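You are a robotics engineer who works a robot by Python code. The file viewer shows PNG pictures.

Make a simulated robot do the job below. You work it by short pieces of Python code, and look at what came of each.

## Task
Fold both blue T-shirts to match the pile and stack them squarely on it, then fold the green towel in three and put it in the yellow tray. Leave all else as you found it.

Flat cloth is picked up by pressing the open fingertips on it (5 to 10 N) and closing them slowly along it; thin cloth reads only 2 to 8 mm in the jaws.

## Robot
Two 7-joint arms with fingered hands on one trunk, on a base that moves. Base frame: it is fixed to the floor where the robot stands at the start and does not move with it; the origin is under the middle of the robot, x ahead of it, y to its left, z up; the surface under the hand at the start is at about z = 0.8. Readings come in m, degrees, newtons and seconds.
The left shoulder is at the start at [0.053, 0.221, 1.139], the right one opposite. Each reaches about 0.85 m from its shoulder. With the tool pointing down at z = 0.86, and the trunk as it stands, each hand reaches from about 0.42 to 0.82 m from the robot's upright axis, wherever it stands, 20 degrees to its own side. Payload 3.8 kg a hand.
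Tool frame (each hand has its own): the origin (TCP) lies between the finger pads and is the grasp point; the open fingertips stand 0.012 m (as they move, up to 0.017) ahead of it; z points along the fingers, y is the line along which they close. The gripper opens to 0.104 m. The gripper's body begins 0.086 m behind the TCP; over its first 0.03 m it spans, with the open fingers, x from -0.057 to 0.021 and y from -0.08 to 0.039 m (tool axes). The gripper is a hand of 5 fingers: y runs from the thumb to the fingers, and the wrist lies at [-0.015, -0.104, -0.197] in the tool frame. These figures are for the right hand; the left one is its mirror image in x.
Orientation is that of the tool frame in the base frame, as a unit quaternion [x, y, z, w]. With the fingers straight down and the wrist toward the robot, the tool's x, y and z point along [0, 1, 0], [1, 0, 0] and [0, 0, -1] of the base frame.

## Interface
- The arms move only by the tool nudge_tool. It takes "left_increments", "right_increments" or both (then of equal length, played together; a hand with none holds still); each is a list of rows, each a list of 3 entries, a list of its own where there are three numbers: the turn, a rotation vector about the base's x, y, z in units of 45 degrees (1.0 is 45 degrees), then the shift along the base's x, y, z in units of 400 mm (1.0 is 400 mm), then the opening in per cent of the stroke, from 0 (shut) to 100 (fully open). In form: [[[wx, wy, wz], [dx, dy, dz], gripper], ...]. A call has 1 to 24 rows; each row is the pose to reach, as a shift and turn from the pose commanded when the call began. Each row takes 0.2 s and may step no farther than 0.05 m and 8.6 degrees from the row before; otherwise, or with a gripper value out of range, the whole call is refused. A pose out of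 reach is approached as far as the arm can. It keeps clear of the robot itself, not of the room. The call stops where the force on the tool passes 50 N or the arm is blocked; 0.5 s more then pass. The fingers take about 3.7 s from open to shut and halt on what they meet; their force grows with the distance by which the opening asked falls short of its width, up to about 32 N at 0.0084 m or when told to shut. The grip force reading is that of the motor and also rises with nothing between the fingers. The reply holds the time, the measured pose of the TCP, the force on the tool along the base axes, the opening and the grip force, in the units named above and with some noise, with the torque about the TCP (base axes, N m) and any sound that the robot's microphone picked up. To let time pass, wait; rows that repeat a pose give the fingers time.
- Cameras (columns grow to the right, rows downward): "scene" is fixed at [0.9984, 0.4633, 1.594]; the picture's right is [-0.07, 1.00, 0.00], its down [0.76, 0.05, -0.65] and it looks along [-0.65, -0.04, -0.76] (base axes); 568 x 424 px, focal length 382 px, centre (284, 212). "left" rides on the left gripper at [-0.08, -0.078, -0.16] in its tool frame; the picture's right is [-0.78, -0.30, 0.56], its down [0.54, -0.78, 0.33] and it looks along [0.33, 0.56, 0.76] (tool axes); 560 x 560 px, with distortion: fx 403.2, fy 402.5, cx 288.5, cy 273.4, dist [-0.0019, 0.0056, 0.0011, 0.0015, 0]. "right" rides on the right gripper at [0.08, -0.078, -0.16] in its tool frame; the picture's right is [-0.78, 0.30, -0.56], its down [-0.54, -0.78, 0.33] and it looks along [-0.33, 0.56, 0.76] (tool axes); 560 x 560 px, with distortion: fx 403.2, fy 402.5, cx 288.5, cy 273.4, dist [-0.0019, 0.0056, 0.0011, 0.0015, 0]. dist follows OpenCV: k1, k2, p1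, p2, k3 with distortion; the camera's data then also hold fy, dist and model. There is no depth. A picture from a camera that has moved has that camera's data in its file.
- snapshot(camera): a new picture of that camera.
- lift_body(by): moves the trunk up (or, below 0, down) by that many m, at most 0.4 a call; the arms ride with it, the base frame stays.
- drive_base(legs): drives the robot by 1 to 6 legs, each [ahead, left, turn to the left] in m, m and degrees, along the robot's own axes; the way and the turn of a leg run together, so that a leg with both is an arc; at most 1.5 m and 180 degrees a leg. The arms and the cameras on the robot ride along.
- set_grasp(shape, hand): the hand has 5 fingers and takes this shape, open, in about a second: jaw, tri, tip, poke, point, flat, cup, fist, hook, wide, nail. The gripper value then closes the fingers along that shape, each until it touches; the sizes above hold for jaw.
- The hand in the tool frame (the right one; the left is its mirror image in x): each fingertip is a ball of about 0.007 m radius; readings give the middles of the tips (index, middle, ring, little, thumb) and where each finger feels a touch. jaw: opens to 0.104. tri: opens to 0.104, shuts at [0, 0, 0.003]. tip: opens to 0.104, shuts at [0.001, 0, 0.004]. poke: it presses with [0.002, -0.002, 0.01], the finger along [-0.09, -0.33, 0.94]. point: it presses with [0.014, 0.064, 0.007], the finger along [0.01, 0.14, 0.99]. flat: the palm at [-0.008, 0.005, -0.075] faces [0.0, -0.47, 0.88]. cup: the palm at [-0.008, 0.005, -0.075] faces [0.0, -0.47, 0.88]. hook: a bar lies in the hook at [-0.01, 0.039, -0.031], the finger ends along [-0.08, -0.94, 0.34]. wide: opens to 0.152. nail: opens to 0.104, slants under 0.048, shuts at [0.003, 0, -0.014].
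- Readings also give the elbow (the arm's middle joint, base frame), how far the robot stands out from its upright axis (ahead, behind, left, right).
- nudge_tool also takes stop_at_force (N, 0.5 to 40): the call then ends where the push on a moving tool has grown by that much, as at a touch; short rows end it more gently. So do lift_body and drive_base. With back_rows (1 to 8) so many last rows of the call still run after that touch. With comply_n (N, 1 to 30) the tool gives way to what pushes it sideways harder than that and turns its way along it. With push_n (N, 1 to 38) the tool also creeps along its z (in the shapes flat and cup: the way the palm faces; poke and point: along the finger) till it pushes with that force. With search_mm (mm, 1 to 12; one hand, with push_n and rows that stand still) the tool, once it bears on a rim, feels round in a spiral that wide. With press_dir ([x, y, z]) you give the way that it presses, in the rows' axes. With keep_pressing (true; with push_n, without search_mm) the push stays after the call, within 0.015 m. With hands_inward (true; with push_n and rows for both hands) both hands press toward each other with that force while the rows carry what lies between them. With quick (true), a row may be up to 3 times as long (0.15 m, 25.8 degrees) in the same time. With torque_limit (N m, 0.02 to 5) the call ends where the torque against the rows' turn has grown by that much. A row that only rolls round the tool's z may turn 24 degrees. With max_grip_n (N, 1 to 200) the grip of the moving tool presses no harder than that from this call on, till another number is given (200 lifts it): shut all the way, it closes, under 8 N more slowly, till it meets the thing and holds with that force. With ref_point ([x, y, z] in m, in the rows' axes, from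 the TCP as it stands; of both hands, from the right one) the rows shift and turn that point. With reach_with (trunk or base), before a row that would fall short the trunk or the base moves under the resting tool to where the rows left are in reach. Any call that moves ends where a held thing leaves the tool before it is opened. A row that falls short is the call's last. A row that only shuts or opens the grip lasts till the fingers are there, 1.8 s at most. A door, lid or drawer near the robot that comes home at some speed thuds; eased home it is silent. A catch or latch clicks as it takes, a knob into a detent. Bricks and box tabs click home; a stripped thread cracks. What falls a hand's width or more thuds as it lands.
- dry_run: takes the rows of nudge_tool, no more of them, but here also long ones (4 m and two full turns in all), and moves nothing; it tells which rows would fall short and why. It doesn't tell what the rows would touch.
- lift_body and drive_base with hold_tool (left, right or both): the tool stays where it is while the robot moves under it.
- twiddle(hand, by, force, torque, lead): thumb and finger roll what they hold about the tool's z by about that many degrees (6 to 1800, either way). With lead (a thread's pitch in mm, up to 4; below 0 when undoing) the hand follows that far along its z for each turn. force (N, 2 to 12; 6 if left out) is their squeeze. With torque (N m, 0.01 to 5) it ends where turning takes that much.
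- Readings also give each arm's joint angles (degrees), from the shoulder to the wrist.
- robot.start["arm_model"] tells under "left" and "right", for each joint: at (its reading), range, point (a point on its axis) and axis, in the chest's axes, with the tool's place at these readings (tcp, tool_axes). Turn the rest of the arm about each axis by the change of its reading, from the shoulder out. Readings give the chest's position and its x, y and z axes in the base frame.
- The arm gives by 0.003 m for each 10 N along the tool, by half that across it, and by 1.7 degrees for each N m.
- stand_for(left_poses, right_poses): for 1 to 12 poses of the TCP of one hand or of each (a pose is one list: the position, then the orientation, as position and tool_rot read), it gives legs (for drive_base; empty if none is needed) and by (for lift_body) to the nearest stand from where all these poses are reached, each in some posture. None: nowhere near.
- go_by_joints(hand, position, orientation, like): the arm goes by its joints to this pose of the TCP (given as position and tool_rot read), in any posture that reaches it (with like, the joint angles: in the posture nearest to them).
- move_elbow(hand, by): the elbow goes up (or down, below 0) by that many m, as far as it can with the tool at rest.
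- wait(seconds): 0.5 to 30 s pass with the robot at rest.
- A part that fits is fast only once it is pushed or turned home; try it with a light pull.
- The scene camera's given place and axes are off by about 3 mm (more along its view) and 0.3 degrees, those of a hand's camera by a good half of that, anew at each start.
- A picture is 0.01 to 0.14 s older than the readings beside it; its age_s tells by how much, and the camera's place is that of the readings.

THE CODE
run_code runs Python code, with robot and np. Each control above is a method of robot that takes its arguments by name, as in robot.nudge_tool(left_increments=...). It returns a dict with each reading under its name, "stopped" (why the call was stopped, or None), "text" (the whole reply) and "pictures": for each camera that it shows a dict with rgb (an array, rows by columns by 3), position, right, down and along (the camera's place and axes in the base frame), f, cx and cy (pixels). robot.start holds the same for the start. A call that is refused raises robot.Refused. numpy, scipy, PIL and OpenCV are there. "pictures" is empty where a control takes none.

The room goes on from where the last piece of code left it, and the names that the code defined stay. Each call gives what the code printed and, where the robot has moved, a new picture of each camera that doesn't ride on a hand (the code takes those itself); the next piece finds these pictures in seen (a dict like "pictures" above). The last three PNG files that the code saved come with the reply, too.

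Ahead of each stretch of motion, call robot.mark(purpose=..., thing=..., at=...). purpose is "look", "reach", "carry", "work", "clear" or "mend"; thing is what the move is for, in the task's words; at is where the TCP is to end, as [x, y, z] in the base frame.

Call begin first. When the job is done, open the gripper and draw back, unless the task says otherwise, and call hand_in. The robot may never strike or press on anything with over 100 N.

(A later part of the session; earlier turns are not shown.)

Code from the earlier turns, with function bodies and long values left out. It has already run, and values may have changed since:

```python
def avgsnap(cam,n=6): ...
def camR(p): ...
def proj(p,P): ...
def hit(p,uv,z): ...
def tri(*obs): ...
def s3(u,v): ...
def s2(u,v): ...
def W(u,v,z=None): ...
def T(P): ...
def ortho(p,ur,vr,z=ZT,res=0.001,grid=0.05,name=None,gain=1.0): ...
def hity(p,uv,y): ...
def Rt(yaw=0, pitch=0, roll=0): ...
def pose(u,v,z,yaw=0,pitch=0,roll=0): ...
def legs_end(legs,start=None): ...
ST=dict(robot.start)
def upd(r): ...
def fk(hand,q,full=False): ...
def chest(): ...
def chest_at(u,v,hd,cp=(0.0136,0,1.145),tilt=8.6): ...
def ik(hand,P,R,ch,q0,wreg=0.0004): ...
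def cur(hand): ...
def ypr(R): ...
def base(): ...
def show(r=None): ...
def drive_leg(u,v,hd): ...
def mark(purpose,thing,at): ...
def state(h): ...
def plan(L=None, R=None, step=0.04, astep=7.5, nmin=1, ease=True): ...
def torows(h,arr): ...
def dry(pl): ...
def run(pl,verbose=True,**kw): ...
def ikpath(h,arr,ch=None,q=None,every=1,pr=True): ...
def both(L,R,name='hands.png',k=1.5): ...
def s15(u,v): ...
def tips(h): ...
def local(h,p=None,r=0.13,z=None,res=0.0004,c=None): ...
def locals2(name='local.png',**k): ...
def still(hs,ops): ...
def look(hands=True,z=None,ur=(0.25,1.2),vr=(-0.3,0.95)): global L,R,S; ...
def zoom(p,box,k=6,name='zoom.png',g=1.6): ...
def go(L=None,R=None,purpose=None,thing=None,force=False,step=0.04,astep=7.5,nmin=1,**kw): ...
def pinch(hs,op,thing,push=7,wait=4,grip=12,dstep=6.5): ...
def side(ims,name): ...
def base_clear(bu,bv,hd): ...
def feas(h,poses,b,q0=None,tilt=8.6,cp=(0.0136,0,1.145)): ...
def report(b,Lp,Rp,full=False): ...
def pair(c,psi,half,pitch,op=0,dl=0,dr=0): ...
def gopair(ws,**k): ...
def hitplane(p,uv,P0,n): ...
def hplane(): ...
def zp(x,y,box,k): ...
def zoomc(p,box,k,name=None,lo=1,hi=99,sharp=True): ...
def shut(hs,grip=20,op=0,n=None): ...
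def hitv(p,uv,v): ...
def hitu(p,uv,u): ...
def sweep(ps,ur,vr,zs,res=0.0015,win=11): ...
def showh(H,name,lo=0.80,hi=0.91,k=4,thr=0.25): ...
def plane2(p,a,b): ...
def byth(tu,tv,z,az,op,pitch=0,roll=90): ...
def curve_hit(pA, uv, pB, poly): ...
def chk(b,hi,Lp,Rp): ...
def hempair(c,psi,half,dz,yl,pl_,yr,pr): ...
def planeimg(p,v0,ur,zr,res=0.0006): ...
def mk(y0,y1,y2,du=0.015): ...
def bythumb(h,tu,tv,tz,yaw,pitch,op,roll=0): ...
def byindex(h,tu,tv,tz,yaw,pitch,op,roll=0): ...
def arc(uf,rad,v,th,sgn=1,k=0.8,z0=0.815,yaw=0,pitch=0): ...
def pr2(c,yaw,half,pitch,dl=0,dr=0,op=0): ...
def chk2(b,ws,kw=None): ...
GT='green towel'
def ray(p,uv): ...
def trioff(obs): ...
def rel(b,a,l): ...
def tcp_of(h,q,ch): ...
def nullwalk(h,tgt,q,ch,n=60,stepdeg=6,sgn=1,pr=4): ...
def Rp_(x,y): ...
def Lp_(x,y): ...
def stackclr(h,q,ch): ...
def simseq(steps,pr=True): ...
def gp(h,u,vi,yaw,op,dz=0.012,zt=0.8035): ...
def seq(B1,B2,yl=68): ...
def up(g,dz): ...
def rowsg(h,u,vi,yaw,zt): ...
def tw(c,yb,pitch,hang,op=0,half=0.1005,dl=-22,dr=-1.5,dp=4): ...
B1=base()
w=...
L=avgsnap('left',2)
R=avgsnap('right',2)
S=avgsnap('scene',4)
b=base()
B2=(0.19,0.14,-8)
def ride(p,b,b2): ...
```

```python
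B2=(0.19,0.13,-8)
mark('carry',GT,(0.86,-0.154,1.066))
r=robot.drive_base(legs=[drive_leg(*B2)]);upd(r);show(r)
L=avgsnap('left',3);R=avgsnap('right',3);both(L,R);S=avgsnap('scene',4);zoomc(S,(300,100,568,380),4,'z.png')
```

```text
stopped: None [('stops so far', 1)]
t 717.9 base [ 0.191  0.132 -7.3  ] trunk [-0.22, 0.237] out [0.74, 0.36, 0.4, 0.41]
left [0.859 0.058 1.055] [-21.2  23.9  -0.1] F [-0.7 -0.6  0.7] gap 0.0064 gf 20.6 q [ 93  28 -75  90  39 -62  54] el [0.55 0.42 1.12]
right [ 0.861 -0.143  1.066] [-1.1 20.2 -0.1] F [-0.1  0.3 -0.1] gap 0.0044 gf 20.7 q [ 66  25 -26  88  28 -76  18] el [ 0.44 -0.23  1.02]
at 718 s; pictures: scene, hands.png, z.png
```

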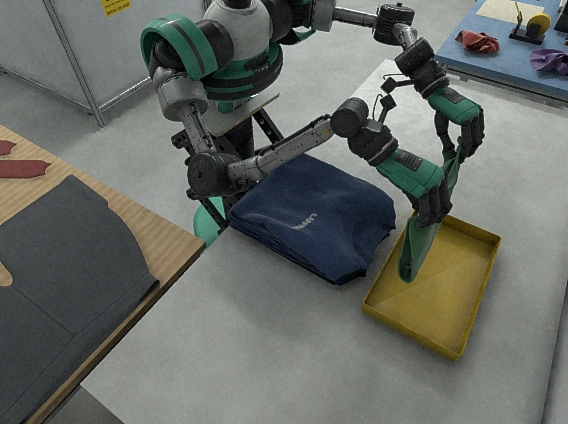

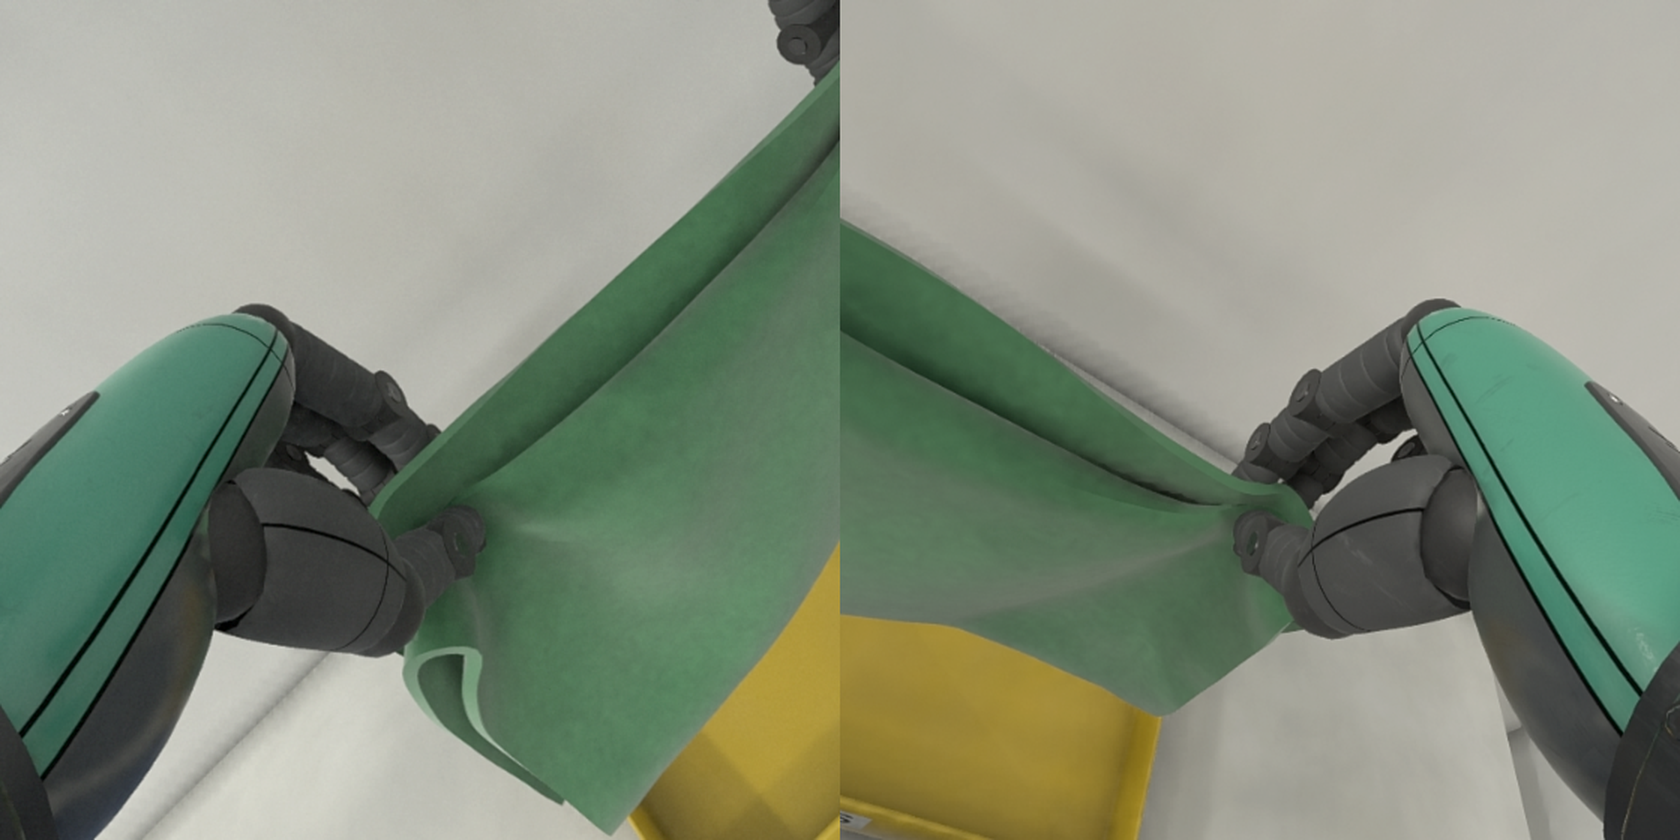

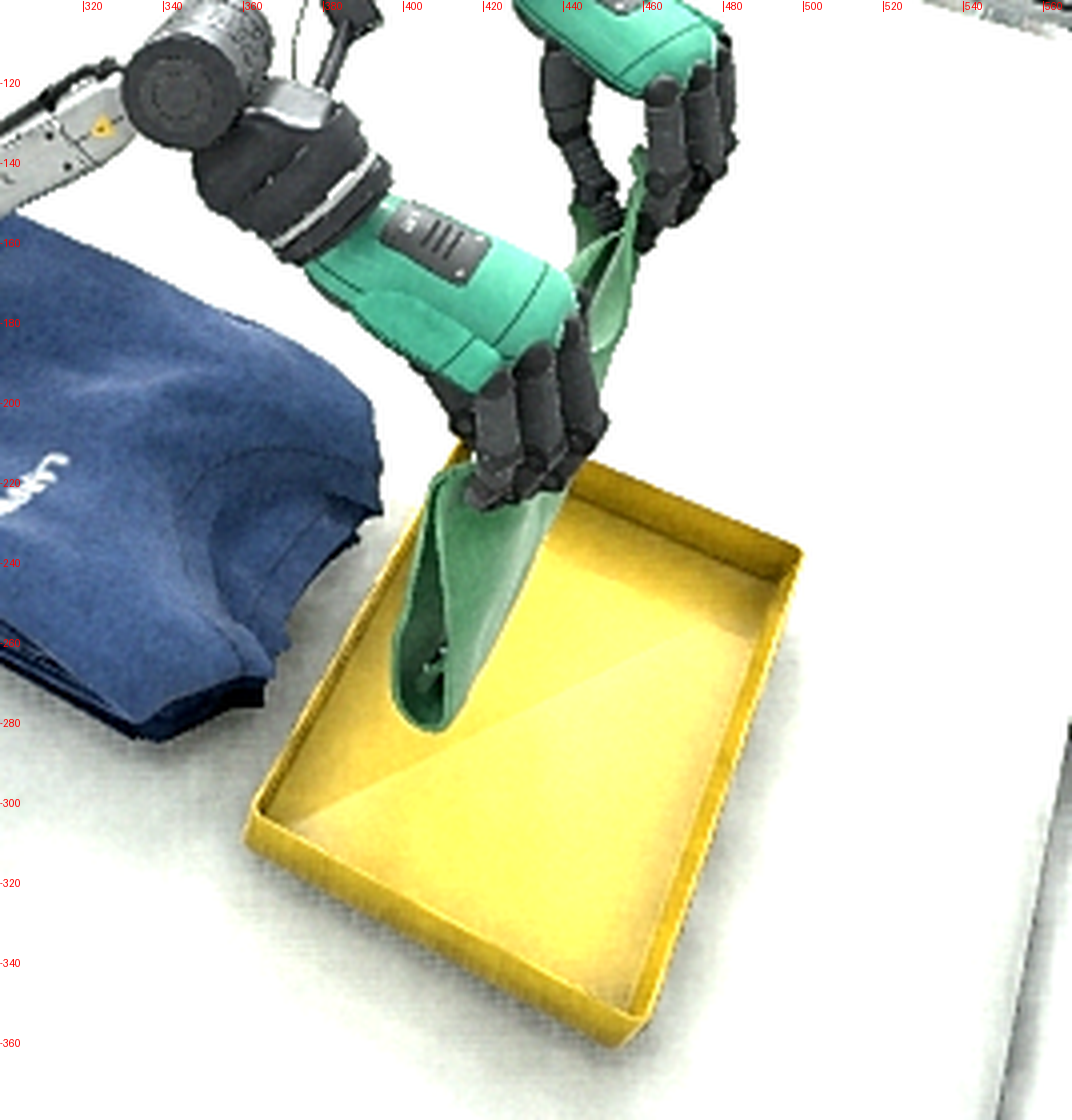

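```python
P,e=tri((S,(406,281)),Rp_(1166,716));print('right bottom',T(P).round(3),e)
print('left bottom',[T(hit(*Lp_(611,836),z)).round(3) for z in (0.925,0.935)])
for p in [Rp_(1163,718),Rp_(1143,838),Rp_(1150,720),Rp_(842,798),Rp_(1000,822),Lp_(630,822),Lp_(642,838),Lp_(838,812)]:
    print(np.round(np.array(p[1])*1.5),T(hit(*p,0.833)).round(3))
for uv in [(418.5,204),(499.5,237.5),(458,356),(362,302)]:
    print(T(hit(S,uv,0.833)).round(3))
zoomc(R,(0,400,260,560),4,'zr.png');zoomc(L,(360,380,560,560),4,'zl.png')
b=base()
w=[tw((0.93,-0.052,1.03),0,26,1),tw((1.003,-0.055,0.96),0,30,1),tw((1.003,-0.055,0.935),0,30,1),tw((0.96,-0.055,0.89),0,22,0.8),tw((0.91,-0.055,0.855),0,10,0.4),tw((0.872,-0.055,0.832),0,0,0)]
simseq([('lay',b)+x for x in w])
print(dry(plan(L=[x[0] for x in w],R=[x[1] for x in w])))
```

```text
right bottom [ 0.873 -0.195  0.924] [0.009628145581348972, 0.009628145581348942]
left bottom [array([0.826, 0.101, 0.925]), array([0.821, 0.098, 0.935])]
[323. 718.] [ 0.905 -0.243  0.833]
[303. 838.] [ 0.841 -0.246  0.833]
[310. 720.] [ 0.901 -0.234  0.833]
[  2. 798.] [ 0.821 -0.096  0.833]
[160. 822.] [ 0.829 -0.166  0.833]
[630. 822.] [0.87  0.115 0.833]
[642. 838.] [0.862 0.114 0.833]
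[838. 812.] [0.817 0.036 0.833]
[0.822 0.113 0.833]
[1.03  0.115 0.833]
[ 1.029 -0.233  0.833]
[ 0.819 -0.23   0.833]
lay    | l e0 m44(j2) el[0.56 0.39 1.11] clr0.21 | r e0 m42(j2) el[ 0.46 -0.21  1.03] clr0.07 
lay    | l e0 m21(j4) el[0.56 0.32 1.09] clr0.13 | r e0 m16(j4) el[ 0.49 -0.16  1.06] clr0.10 
lay    | l e0 m19(j4) el[0.56 0.31 1.08] clr0.11 | r e0 m13(j4) el[ 0.49 -0.16  1.05] clr0.09 
lay    | l e0 m30(j4) el[0.55 0.34 1.06] clr0.09 | r e0 m29(j4) el[ 0.47 -0.18  1.01] clr0.05 
lay    | l e0 m36(j4) el[0.55 0.34 1.06] clr0.09 | r e0 m37(j4) el[ 0.45 -0.2   0.99] clr0.03 
lay    | l e0 m34(j2) el[0.55 0.34 1.06] clr0.09 | r e0 m40(j4) el[ 0.44 -0.2   0.99] clr0.03 
[('every row is in reach', '')]
at 718 s; pictures: scene, zr.png, zl.png
```

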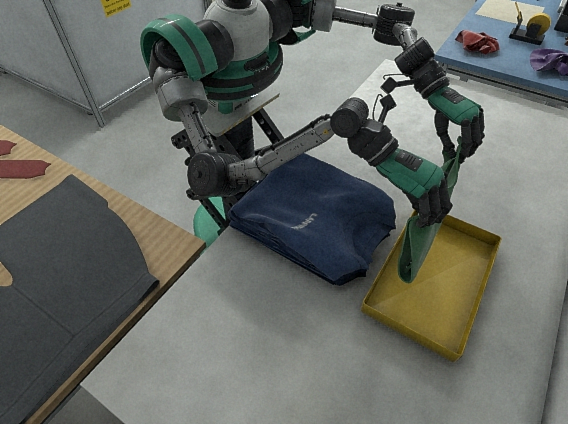

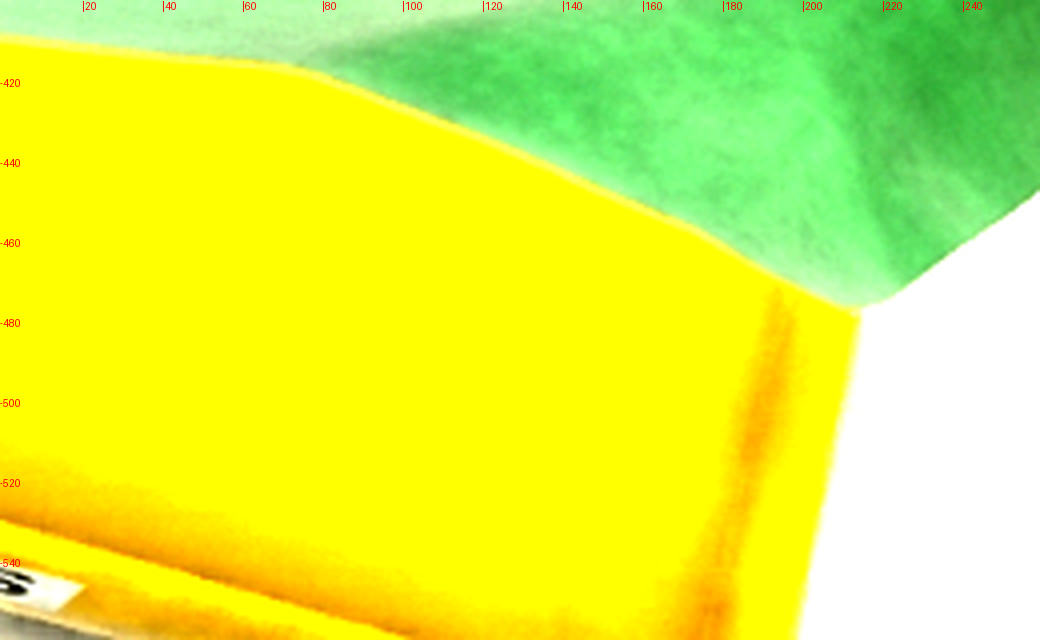

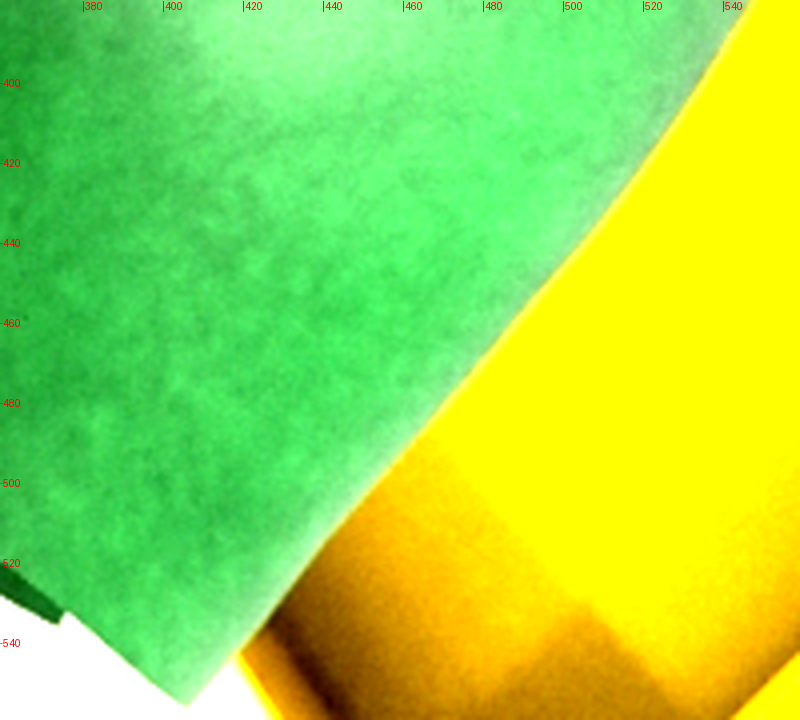

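```python
w=[tw((0.935,-0.052,1.035),0,26,1,dl=-18),tw((0.995,-0.0555,0.985),0,29,1,dl=-14),tw((1.002,-0.0555,0.952),0,30,1,dl=-12)]
go(L=[x[0] for x in w],R=[x[1] for x in w],purpose='carry',thing=GT,step=0.022,astep=4)
L=avgsnap('left',3);R=avgsnap('right',3);both(L,R);S=avgsnap('scene',4);zoomc(S,(340,150,568,380),4,'z.png')
```

```text
stopped: None [('stops so far', 1)]
t 721.3 base [ 0.191  0.132 -7.2  ] trunk [-0.22, 0.237] out [0.88, 0.36, 0.33, 0.33]
left [1.002 0.045 0.945] [-12.3  32.    0.1] F [-0.7 -0.6  0.6] gap 0.0064 gf 19.6 q [ 86   3 -78  38  18 -34  62] el [0.55 0.3  1.08]
right [ 1.002 -0.156  0.958] [-1.3 28.  -0.3] F [0.  0.4 0.2] gap 0.0044 gf 19.7 q [ 77   9 -29  36  26 -34   5] el [ 0.49 -0.16  1.06]
at 721 s; pictures: scene, hands.png, z.png
```

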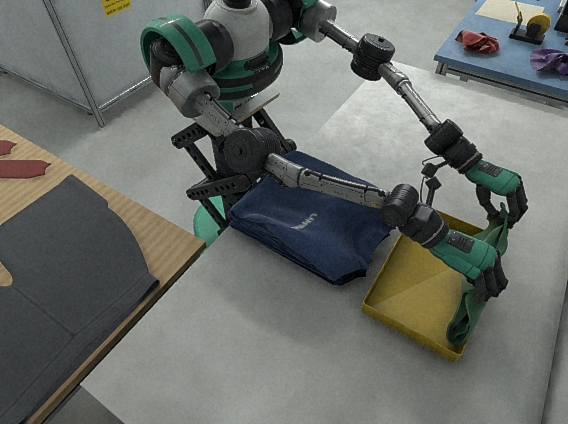

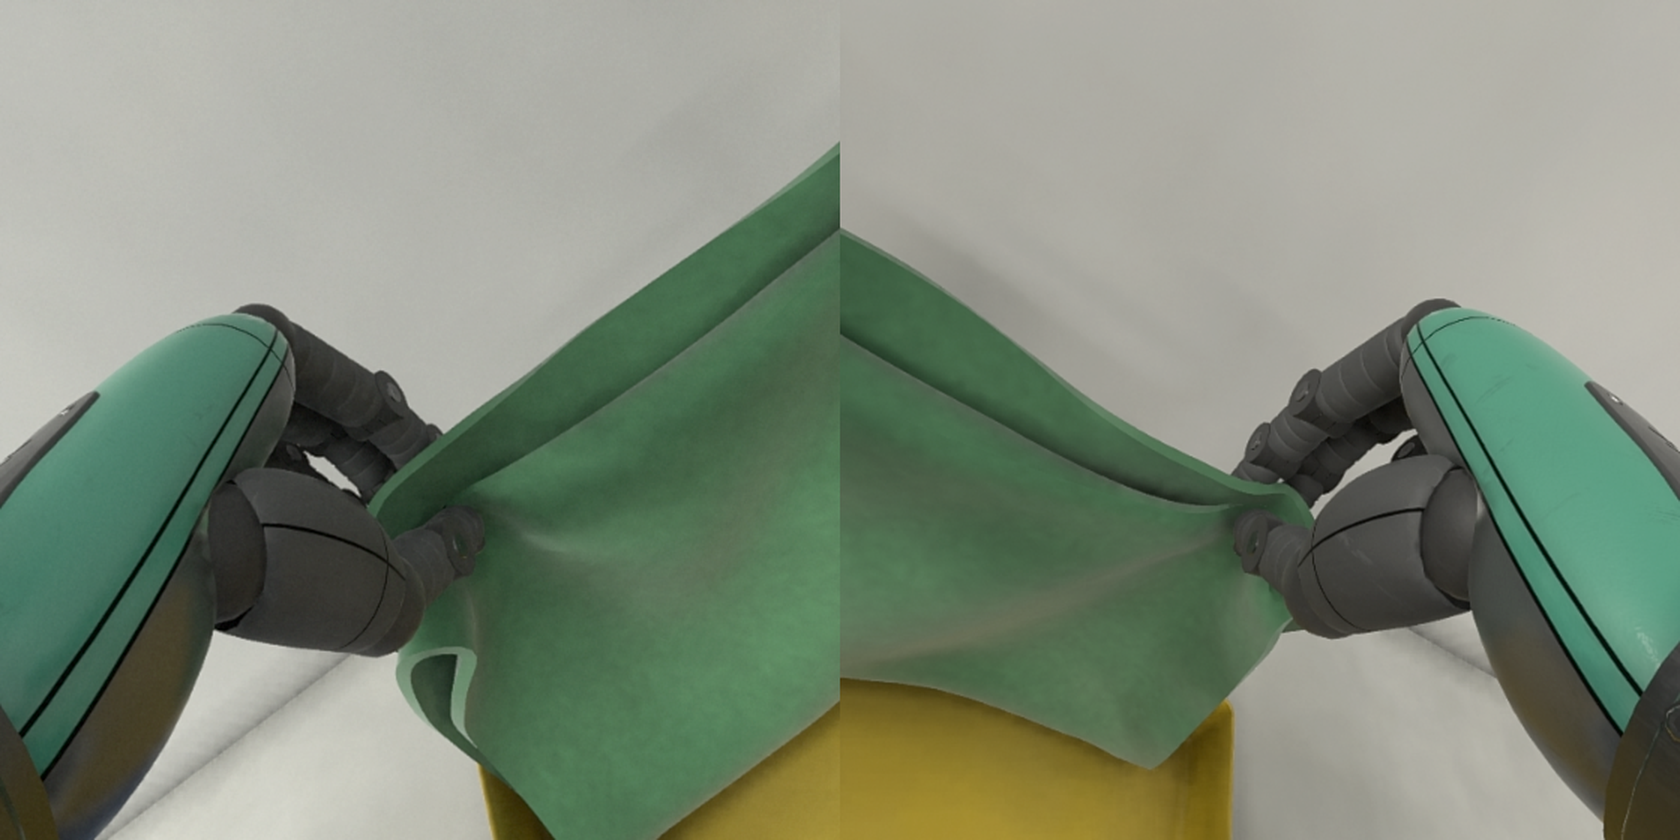

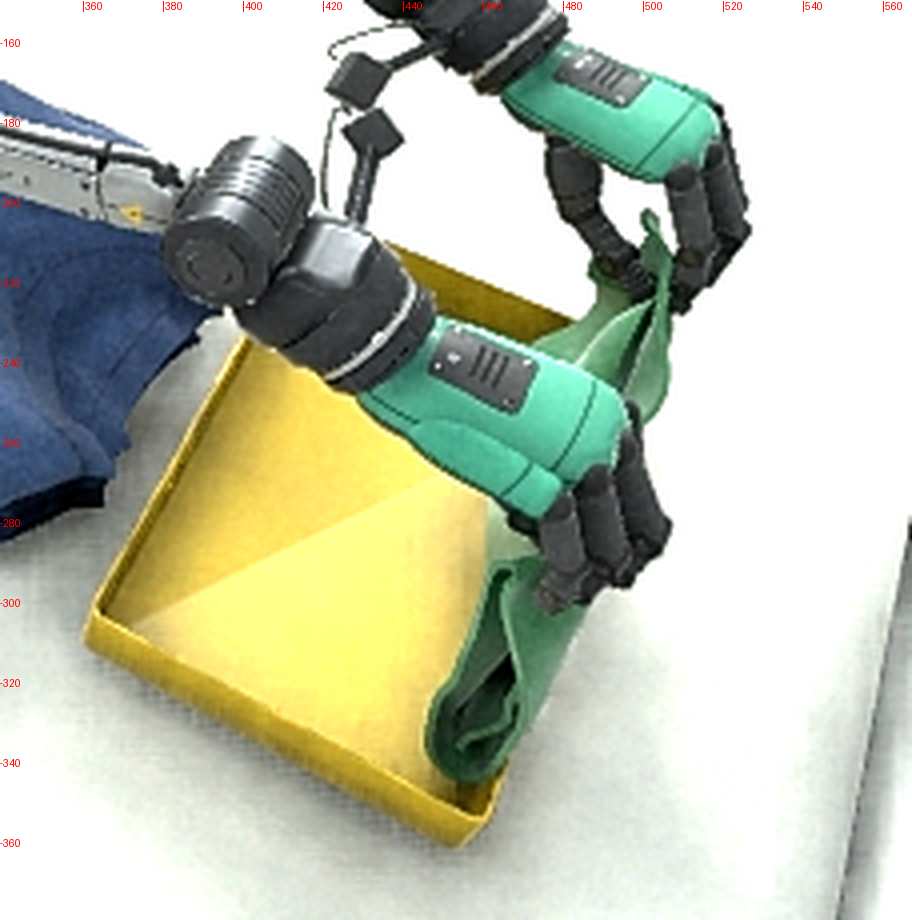

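```python
for s in [(455,344),(449,341),(446,335)]:
    P,e=tri((S,s),Rp_(1152,768));print(s,T(P).round(3),np.round(e,4))
for s in [(455,344),(463,342),(468,330),(446,333)]:
    print(s,[T(hit(S,s,z)).round(3) for z in (0.82,0.835,0.85)])
print('tray corner',T(hit(*Rp_(1230,703),0.833)).round(3),T(hit(*Rp_(1232,838),0.833)).round(3),T(hit(*Lp_(480,768),0.833)).round(3),T(hit(*Lp_(495,838),0.833)).round(3))
for p in [Rp_(842,678),Rp_(950,690),Lp_(838,703),Lp_(660,836),Lp_(553,838)]:
    print([T(hit(*p,z)).round(3) for z in (0.815,0.83)])
zoomc(S,(425,270,505,370),9,'z.png')
```

```text
(455, 344) [ 1.01  -0.208  0.816] [0.0106 0.0106]
(449, 341) [ 1.002 -0.207  0.819] [0.0051 0.0051]
(446, 335) [ 0.994 -0.202  0.828] [0.0025 0.0025]
(455, 344) [array([ 1.019, -0.205,  0.82 ]), array([ 1.017, -0.214,  0.835]), array([ 1.014, -0.222,  0.85 ])]
(463, 342) [array([ 1.032, -0.192,  0.82 ]), array([ 1.029, -0.201,  0.835]), array([ 1.026, -0.21 ,  0.85 ])]
(468, 330) [array([ 1.033, -0.16 ,  0.82 ]), array([ 1.031, -0.17 ,  0.835]), array([ 1.028, -0.179,  0.85 ])]
(446, 333) [array([ 0.996, -0.192,  0.82 ]), array([ 0.994, -0.201,  0.835]), array([ 0.992, -0.21 ,  0.85 ])]
tray corner [ 1.031 -0.238  0.833] [ 0.974 -0.242  0.833] [1.019 0.114 0.833] [0.989 0.115 0.833]
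[array([ 0.991, -0.08 ,  0.815]), array([ 0.983, -0.08 ,  0.83 ])]
[array([ 1.   , -0.116,  0.815]), array([ 0.992, -0.114,  0.83 ])]
[array([ 0.975, -0.015,  0.815]), array([ 0.966, -0.014,  0.83 ])]
[array([0.97 , 0.061, 0.815]), array([0.961, 0.056, 0.83 ])]
[array([0.99 , 0.1  , 0.815]), array([0.98 , 0.093, 0.83 ])]
at 721 s; pictures: z.png
```

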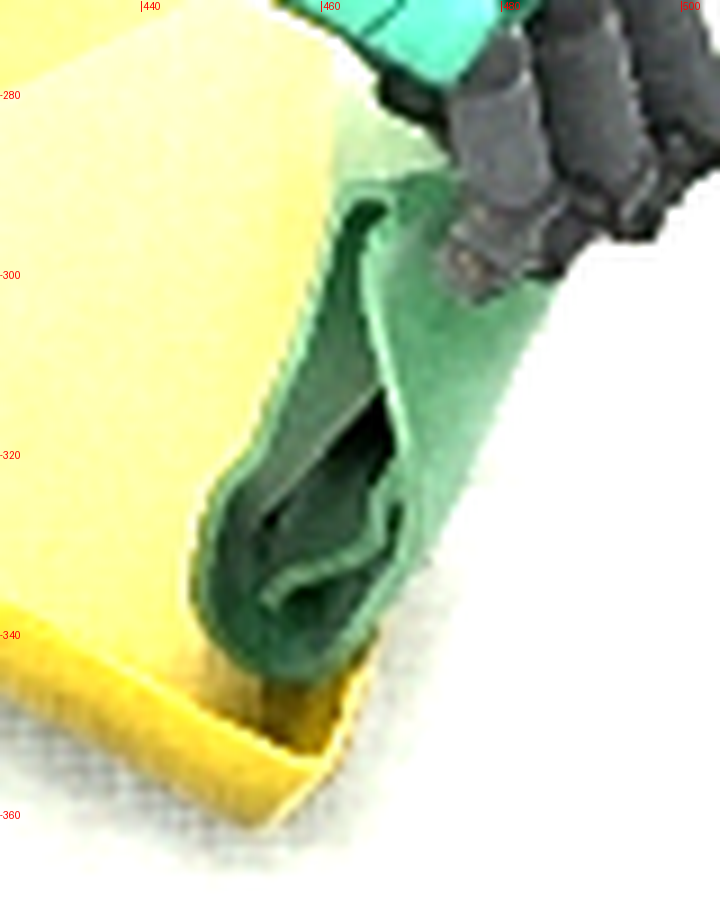

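```python
w=[tw((0.994,-0.059,0.934),-1,27,1,dl=-11),tw((0.972,-0.06,0.911),-1,22,0.9,dl=-11),tw((0.935,-0.06,0.885),0,15,0.6,dl=-12),tw((0.897,-0.06,0.856),0,8,0.3,dl=-12)]
go(L=[x[0] for x in w],R=[x[1] for x in w],purpose='carry',thing=GT,step=0.016,astep=4)
L=avgsnap('left',3);R=avgsnap('right',3);both(L,R);S=avgsnap('scene',4);zoomc(S,(320,150,548,380),4,'z.png')
```

```text
stopped: None [('stops so far', 1)]
t 724.1 base [ 0.191  0.132 -7.2  ] trunk [-0.22, 0.237] out [0.78, 0.36, 0.33, 0.37]
left [0.902 0.041 0.854] [-11.5  10.1  -0.2] F [-0.7 -0.4  0.9] gap 0.0051 gf 20.2 q [ 80   9 -78  56  34 -54  54] el [0.55 0.33 1.06]
right [ 0.892 -0.161  0.857] [-1.6  6.  -0. ] F [0.2 0.2 0.1] gap 0.0044 gf 20.0 q [ 61  18 -29  60  27 -61  10] el [ 0.44 -0.2   0.99]
at 724 s; pictures: scene, hands.png, z.png
```

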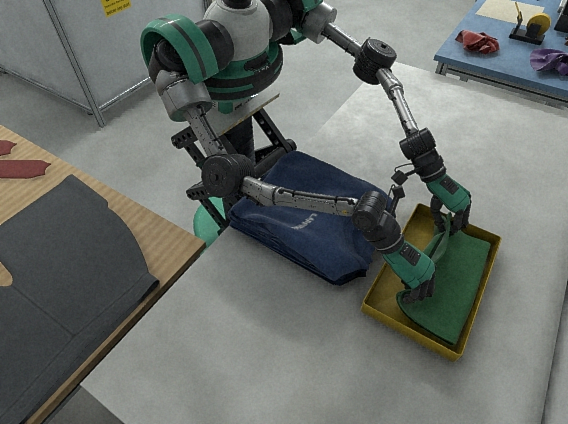

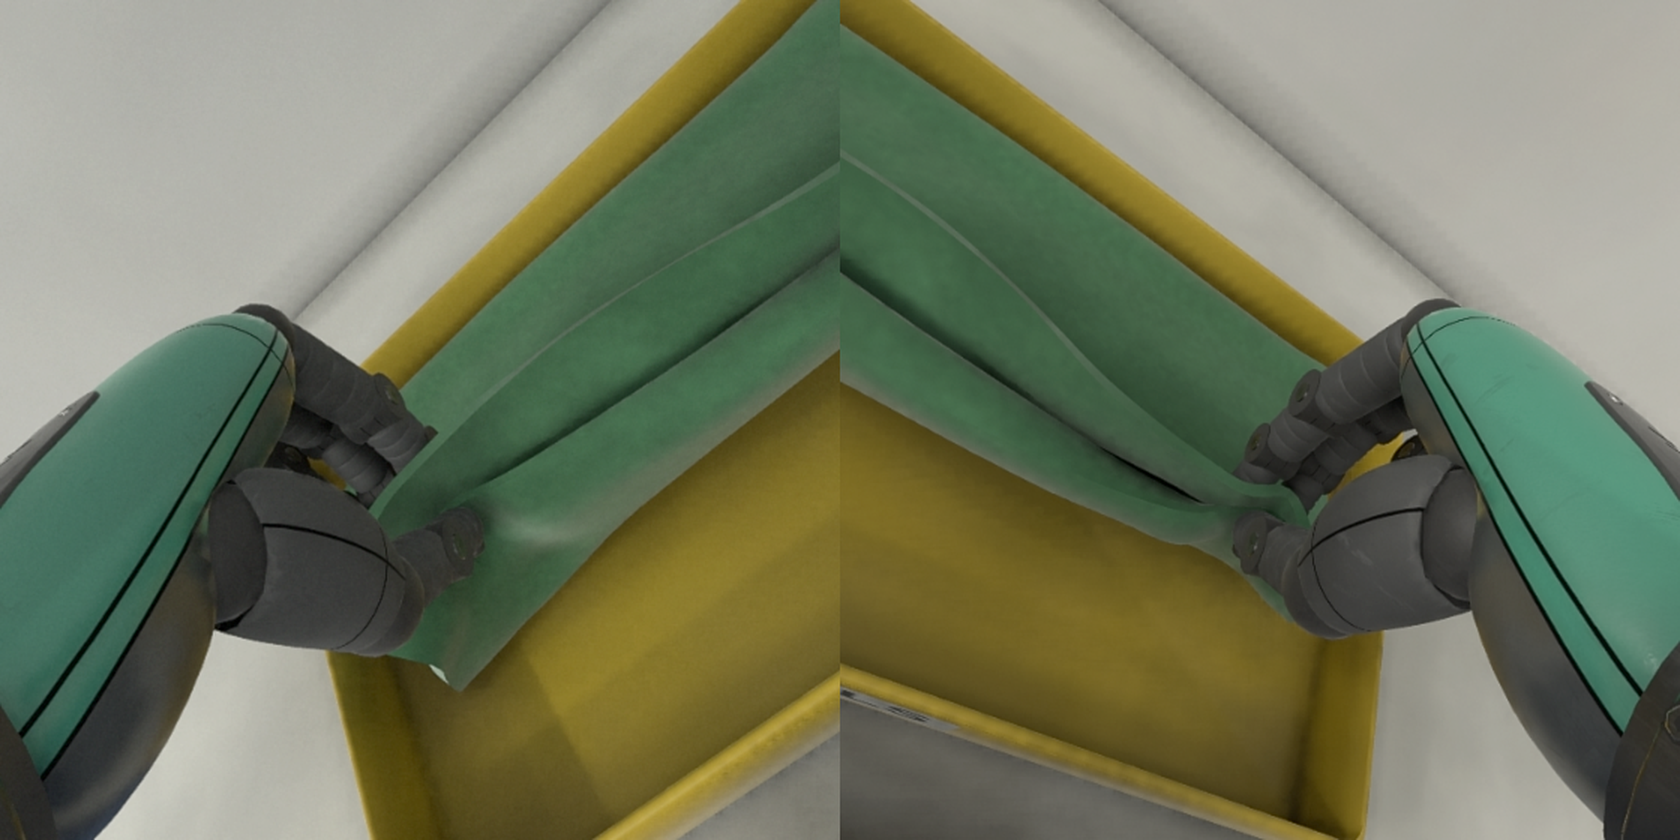

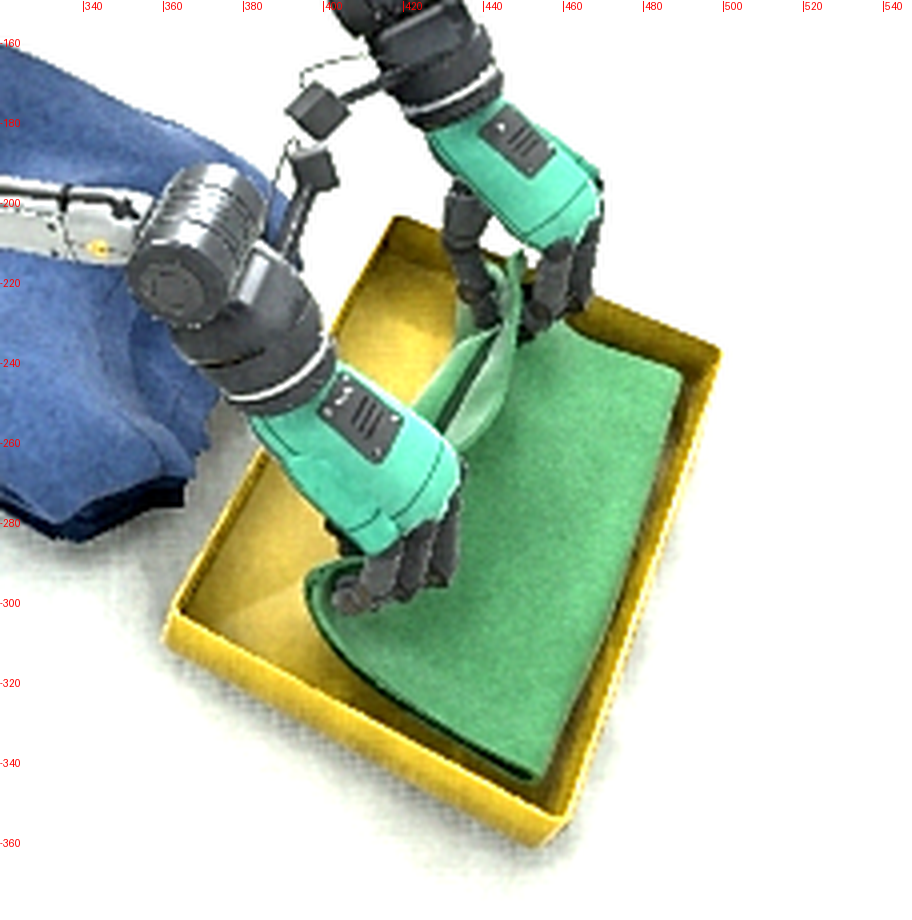

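```python
w=[tw((0.886,-0.06,0.842),0,5,0.15,dl=-12),tw((0.879,-0.06,0.829),0,2,0,dl=-12,dp=2)]
go(L=[x[0] for x in w],R=[x[1] for x in w],purpose='carry',thing=GT,step=0.012,astep=4)
l,r_=tw((0.879,-0.06,0.831),0,1,0,op=45,dl=-12,dp=2)
go(L=[l],R=[r_],purpose='clear',thing=GT,nmin=9)
L=avgsnap('left',3);R=avgsnap('right',3);both(L,R);S=avgsnap('scene',4);zoomc(S,(320,150,548,380),4,'z.png')
```

```text
stopped: None [('stops so far', 1)]
t 725.4 base [ 0.191  0.132 -7.2  ] trunk [-0.22, 0.237] out [0.77, 0.36, 0.33, 0.37]
left [0.885 0.04  0.83 ] [-12.5   3.    0.2] F [-0.3 -0.6  1.6] gap 0.0051 gf 20.2 q [ 80   6 -77  51  40 -57  48] el [0.55 0.31 1.05]
right [ 0.872 -0.16   0.83 ] [-1.5  1.   0.4] F [0.3 0.1 0.2] gap 0.0042 gf 20.3 q [ 59  18 -29  60  28 -64  10] el [ 0.44 -0.2   0.98]
stopped: None [('stops so far', 1)]
t 727.5 base [ 0.191  0.132 -7.2  ] trunk [-0.22, 0.237] out [0.78, 0.36, 0.33, 0.37]
left [0.886 0.041 0.83 ] [-12.    1.9  -0.2] F [-0.7 -0.5  1.2] gap 0.0447 gf 0.1 q [ 80   5 -76  50  41 -57  47] el [0.55 0.31 1.05]
right [ 0.872 -0.161  0.83 ] [-1.6 -0.1 -0.3] F [0.1 0.2 0.2] gap 0.0458 gf 0.1 q [ 60  18 -30  59  28 -65  10] el [ 0.44 -0.2   0.99]
at 728 s; pictures: scene, hands.png, z.png
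```

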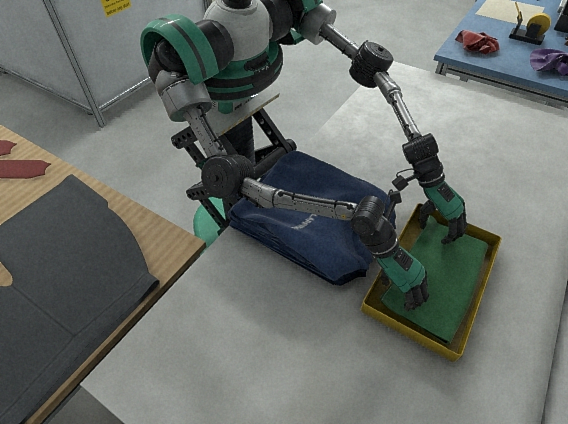

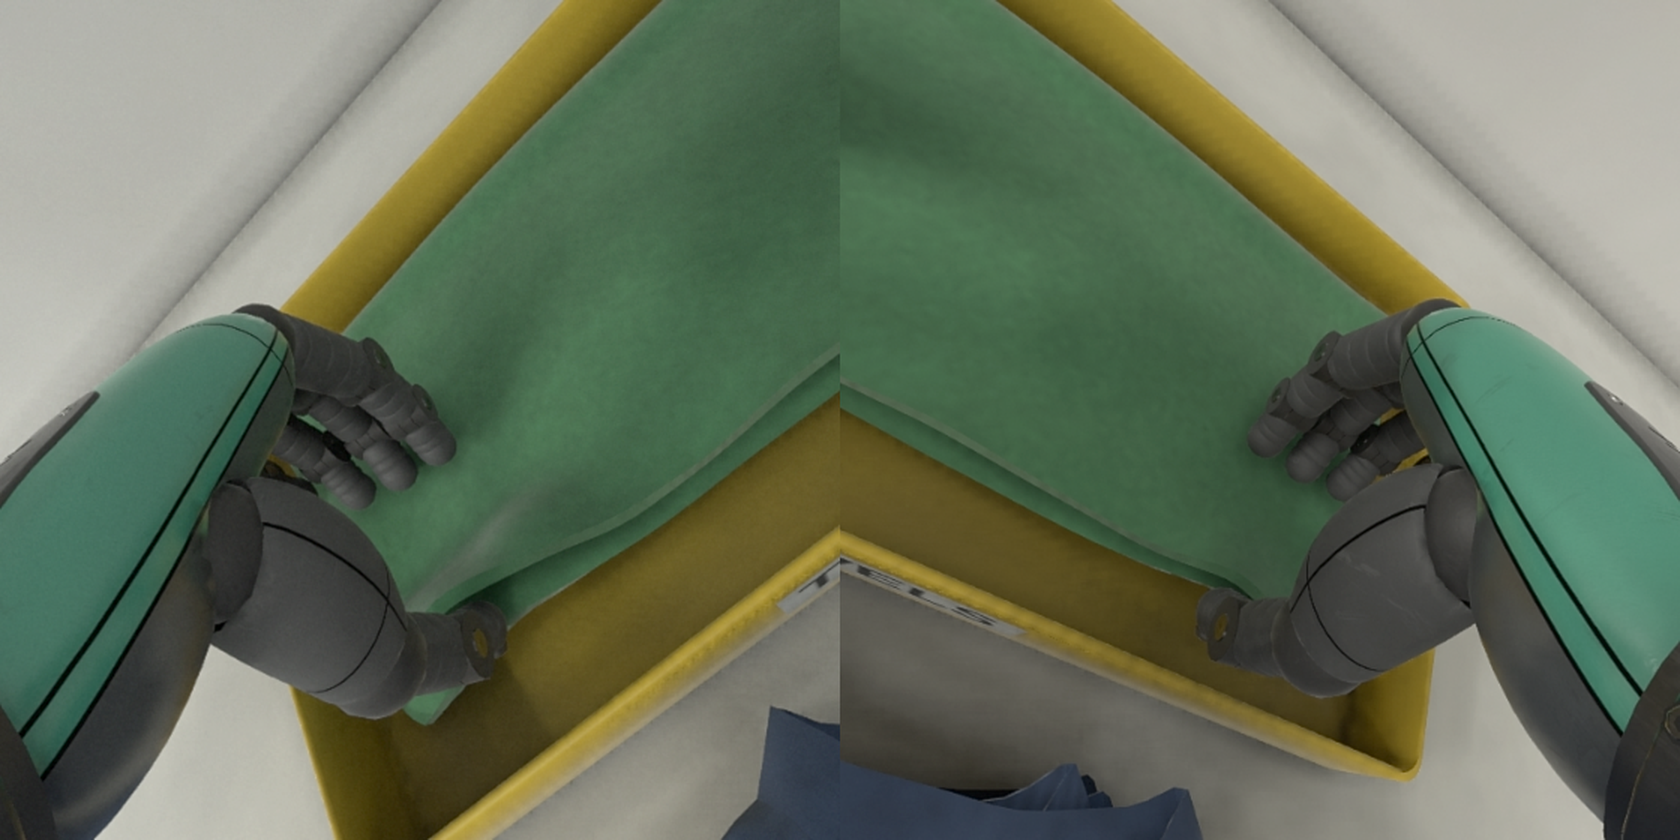

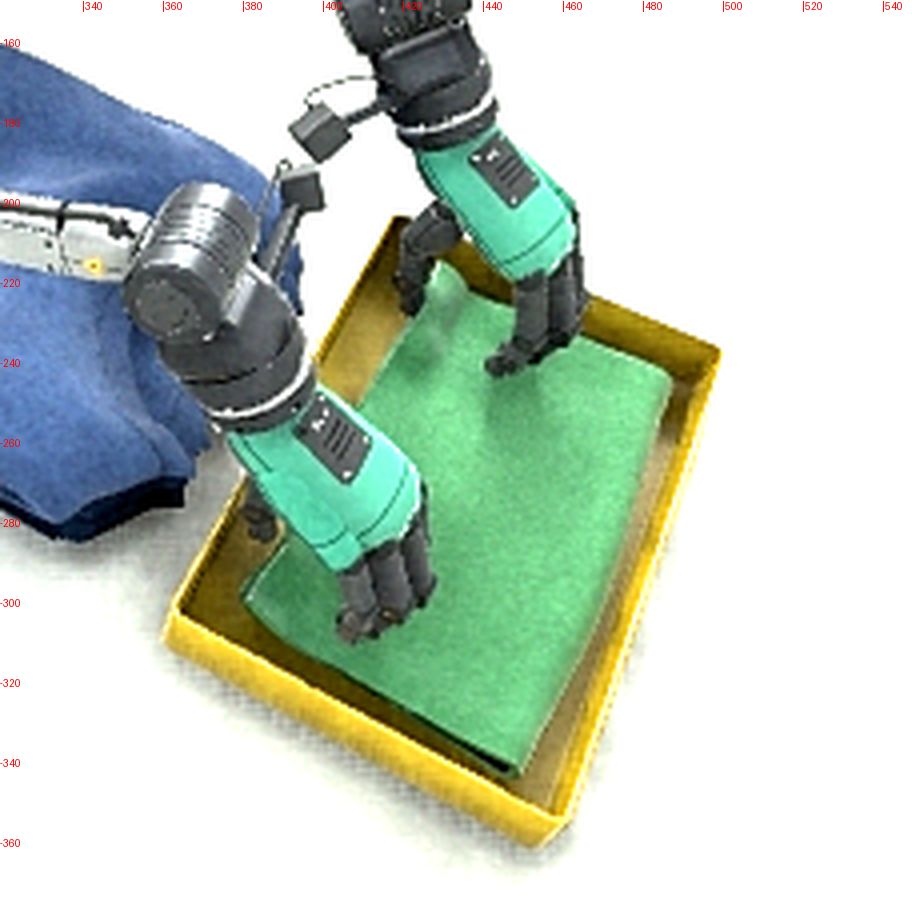

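```python
Lw=[(0.879,0.042,0.842,-12,2,0,50),(0.876,0.045,0.90,-12,4,0,55),(0.865,0.06,1.03,-10,8,0,70)]
Rw=[(0.868,-0.161,0.842,-1.5,0,0,50),(0.868,-0.163,0.90,-1,3,0,55),(0.86,-0.17,1.03,0,8,0,70)]
simseq([('up',base(),a,b_) for a,b_ in zip(Lw,Rw)])
go(L=Lw,R=Rw,purpose='clear',thing=GT,step=0.03)
L=avgsnap('left',3);R=avgsnap('right',3);both(L,R);S=avgsnap('scene',4);zoomc(S,(320,150,548,380),4,'z.png')
```

```text
up     | l e0 m31(j2) el[0.55 0.32 1.05] clr0.10 | r e0 m42(j2) el[ 0.44 -0.2   0.98] clr0.02 
up     | l e0 m35(j2) el[0.56 0.34 1.07] clr0.15 | r e0 m43(j6) el[ 0.44 -0.21  0.99] clr0.03 
up     | l e0 m38(j6) el[0.56 0.36 1.12] clr0.26 | r e0 m33(j6) el[ 0.45 -0.23  1.03] clr0.07 
stopped: None [('stops so far', 1)]
t 729.5 base [ 0.191  0.132 -7.2  ] trunk [-0.22, 0.237] out [0.77, 0.36, 0.35, 0.4]
left [0.865 0.061 1.03 ] [-9.7  8.2 -0.1] F [-0.7 -0.5  0.8] gap 0.0735 gf 0.1 q [ 94  16 -70  73  45 -77  51] el [0.56 0.36 1.13]
right [ 0.859 -0.17   1.031] [ 0.1  8.2 -0.3] F [0.  0.4 0. ] gap 0.0717 gf 0.0 q [ 70  24 -25  76  33 -82  11] el [ 0.45 -0.23  1.04]
at 730 s; pictures: scene, hands.png, z.png
```

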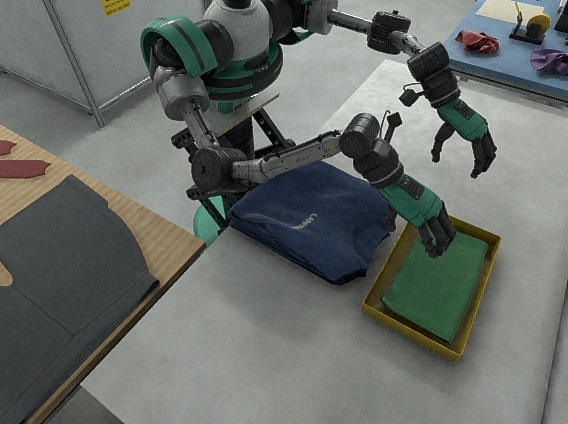

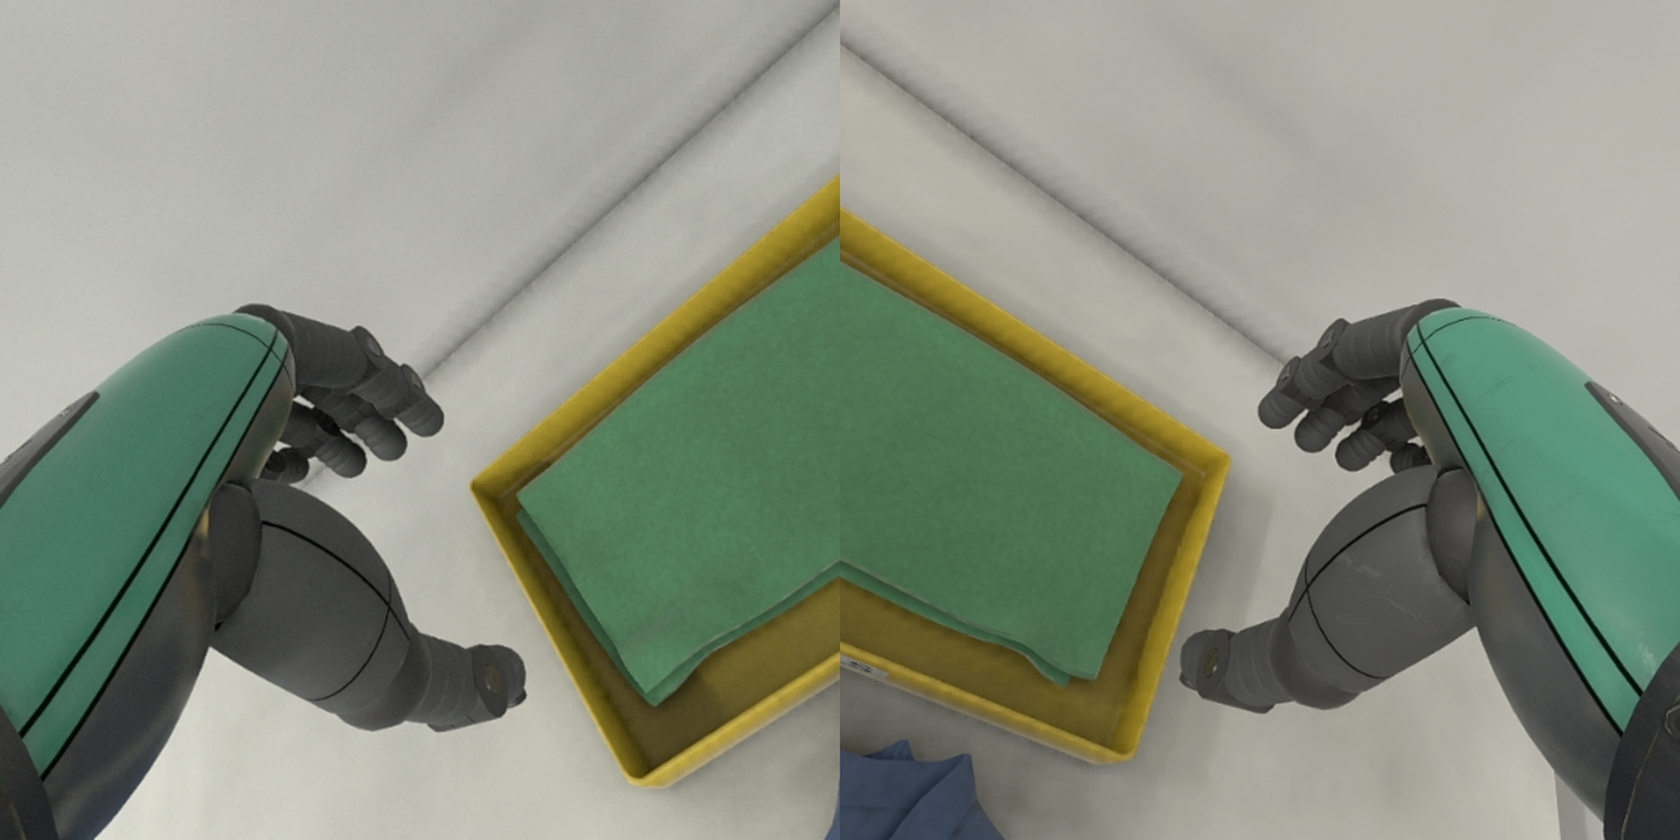

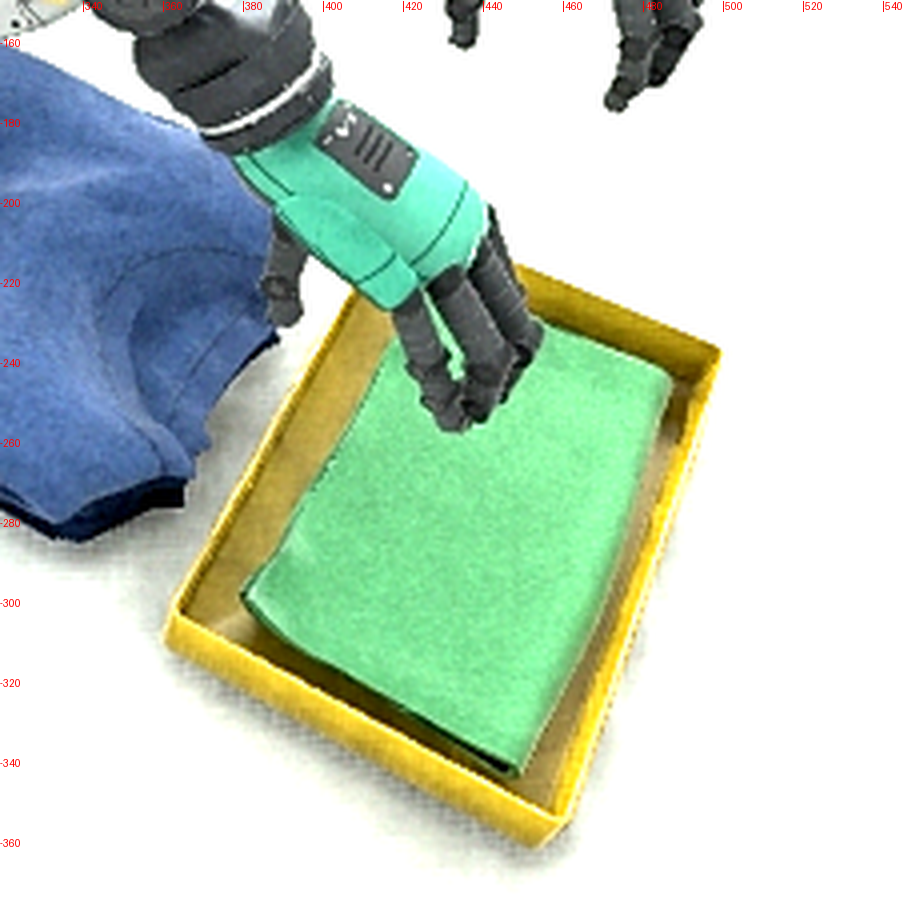

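```python
for uv in [(101,125),(213,54),(0,70),(222,47),(265,22)]:
    print(uv,T(hit(S,uv,0.0)).round(2))
print(T(np.array([0,0,0.])))
```

```text
(101, 125) [-1.32  0.47  0.  ]
(213, 54) [-1.31  1.64  0.  ]
(0, 70) [-2.58  0.51  0.  ]
(222, 47) [-1.32  1.78  0.  ]
(265, 22) [-1.29  2.39  0.  ]
[0. 0. 0.]
at 730 s; pictures: none, as the robot has not moved
```

```python
mark('clear',GT,(0.51,-0.126,1.03))
r=robot.drive_base(legs=[[-0.36,0.0,0.0]]);upd(r);show(r)
L=avgsnap('left',3);R=avgsnap('right',3);both(L,R);S=avgsnap('scene',5);zoomc(S,(200,120,530,380),3,'z.png')
ortho(S,(0.35,1.1),(-0.35,0.3),z=0.86,name='map.png',gain=1.6)
```

```text
stopped: None [('stops so far', 1)]
t 732.2 base [-0.171  0.178 -6.7  ] trunk [-0.22, 0.237] out [0.77, 0.38, 0.35, 0.4]
left [0.501 0.111 1.03 ] [-9.2  8.1 -0.1] F [-0.6 -0.6  1.2] gap 0.0735 gf 0.1 q [ 94  16 -70  73  45 -77  51] el [0.2  0.41 1.13]
right [ 0.498 -0.12   1.032] [ 0.6  8.2 -0.2] F [-0.   0.2  0.2] gap 0.0717 gf 0.0 q [ 70  24 -26  76  33 -82  11] el [ 0.09 -0.18  1.04]
at 732 s; pictures: scene, hands.png, z.png, map.png
```

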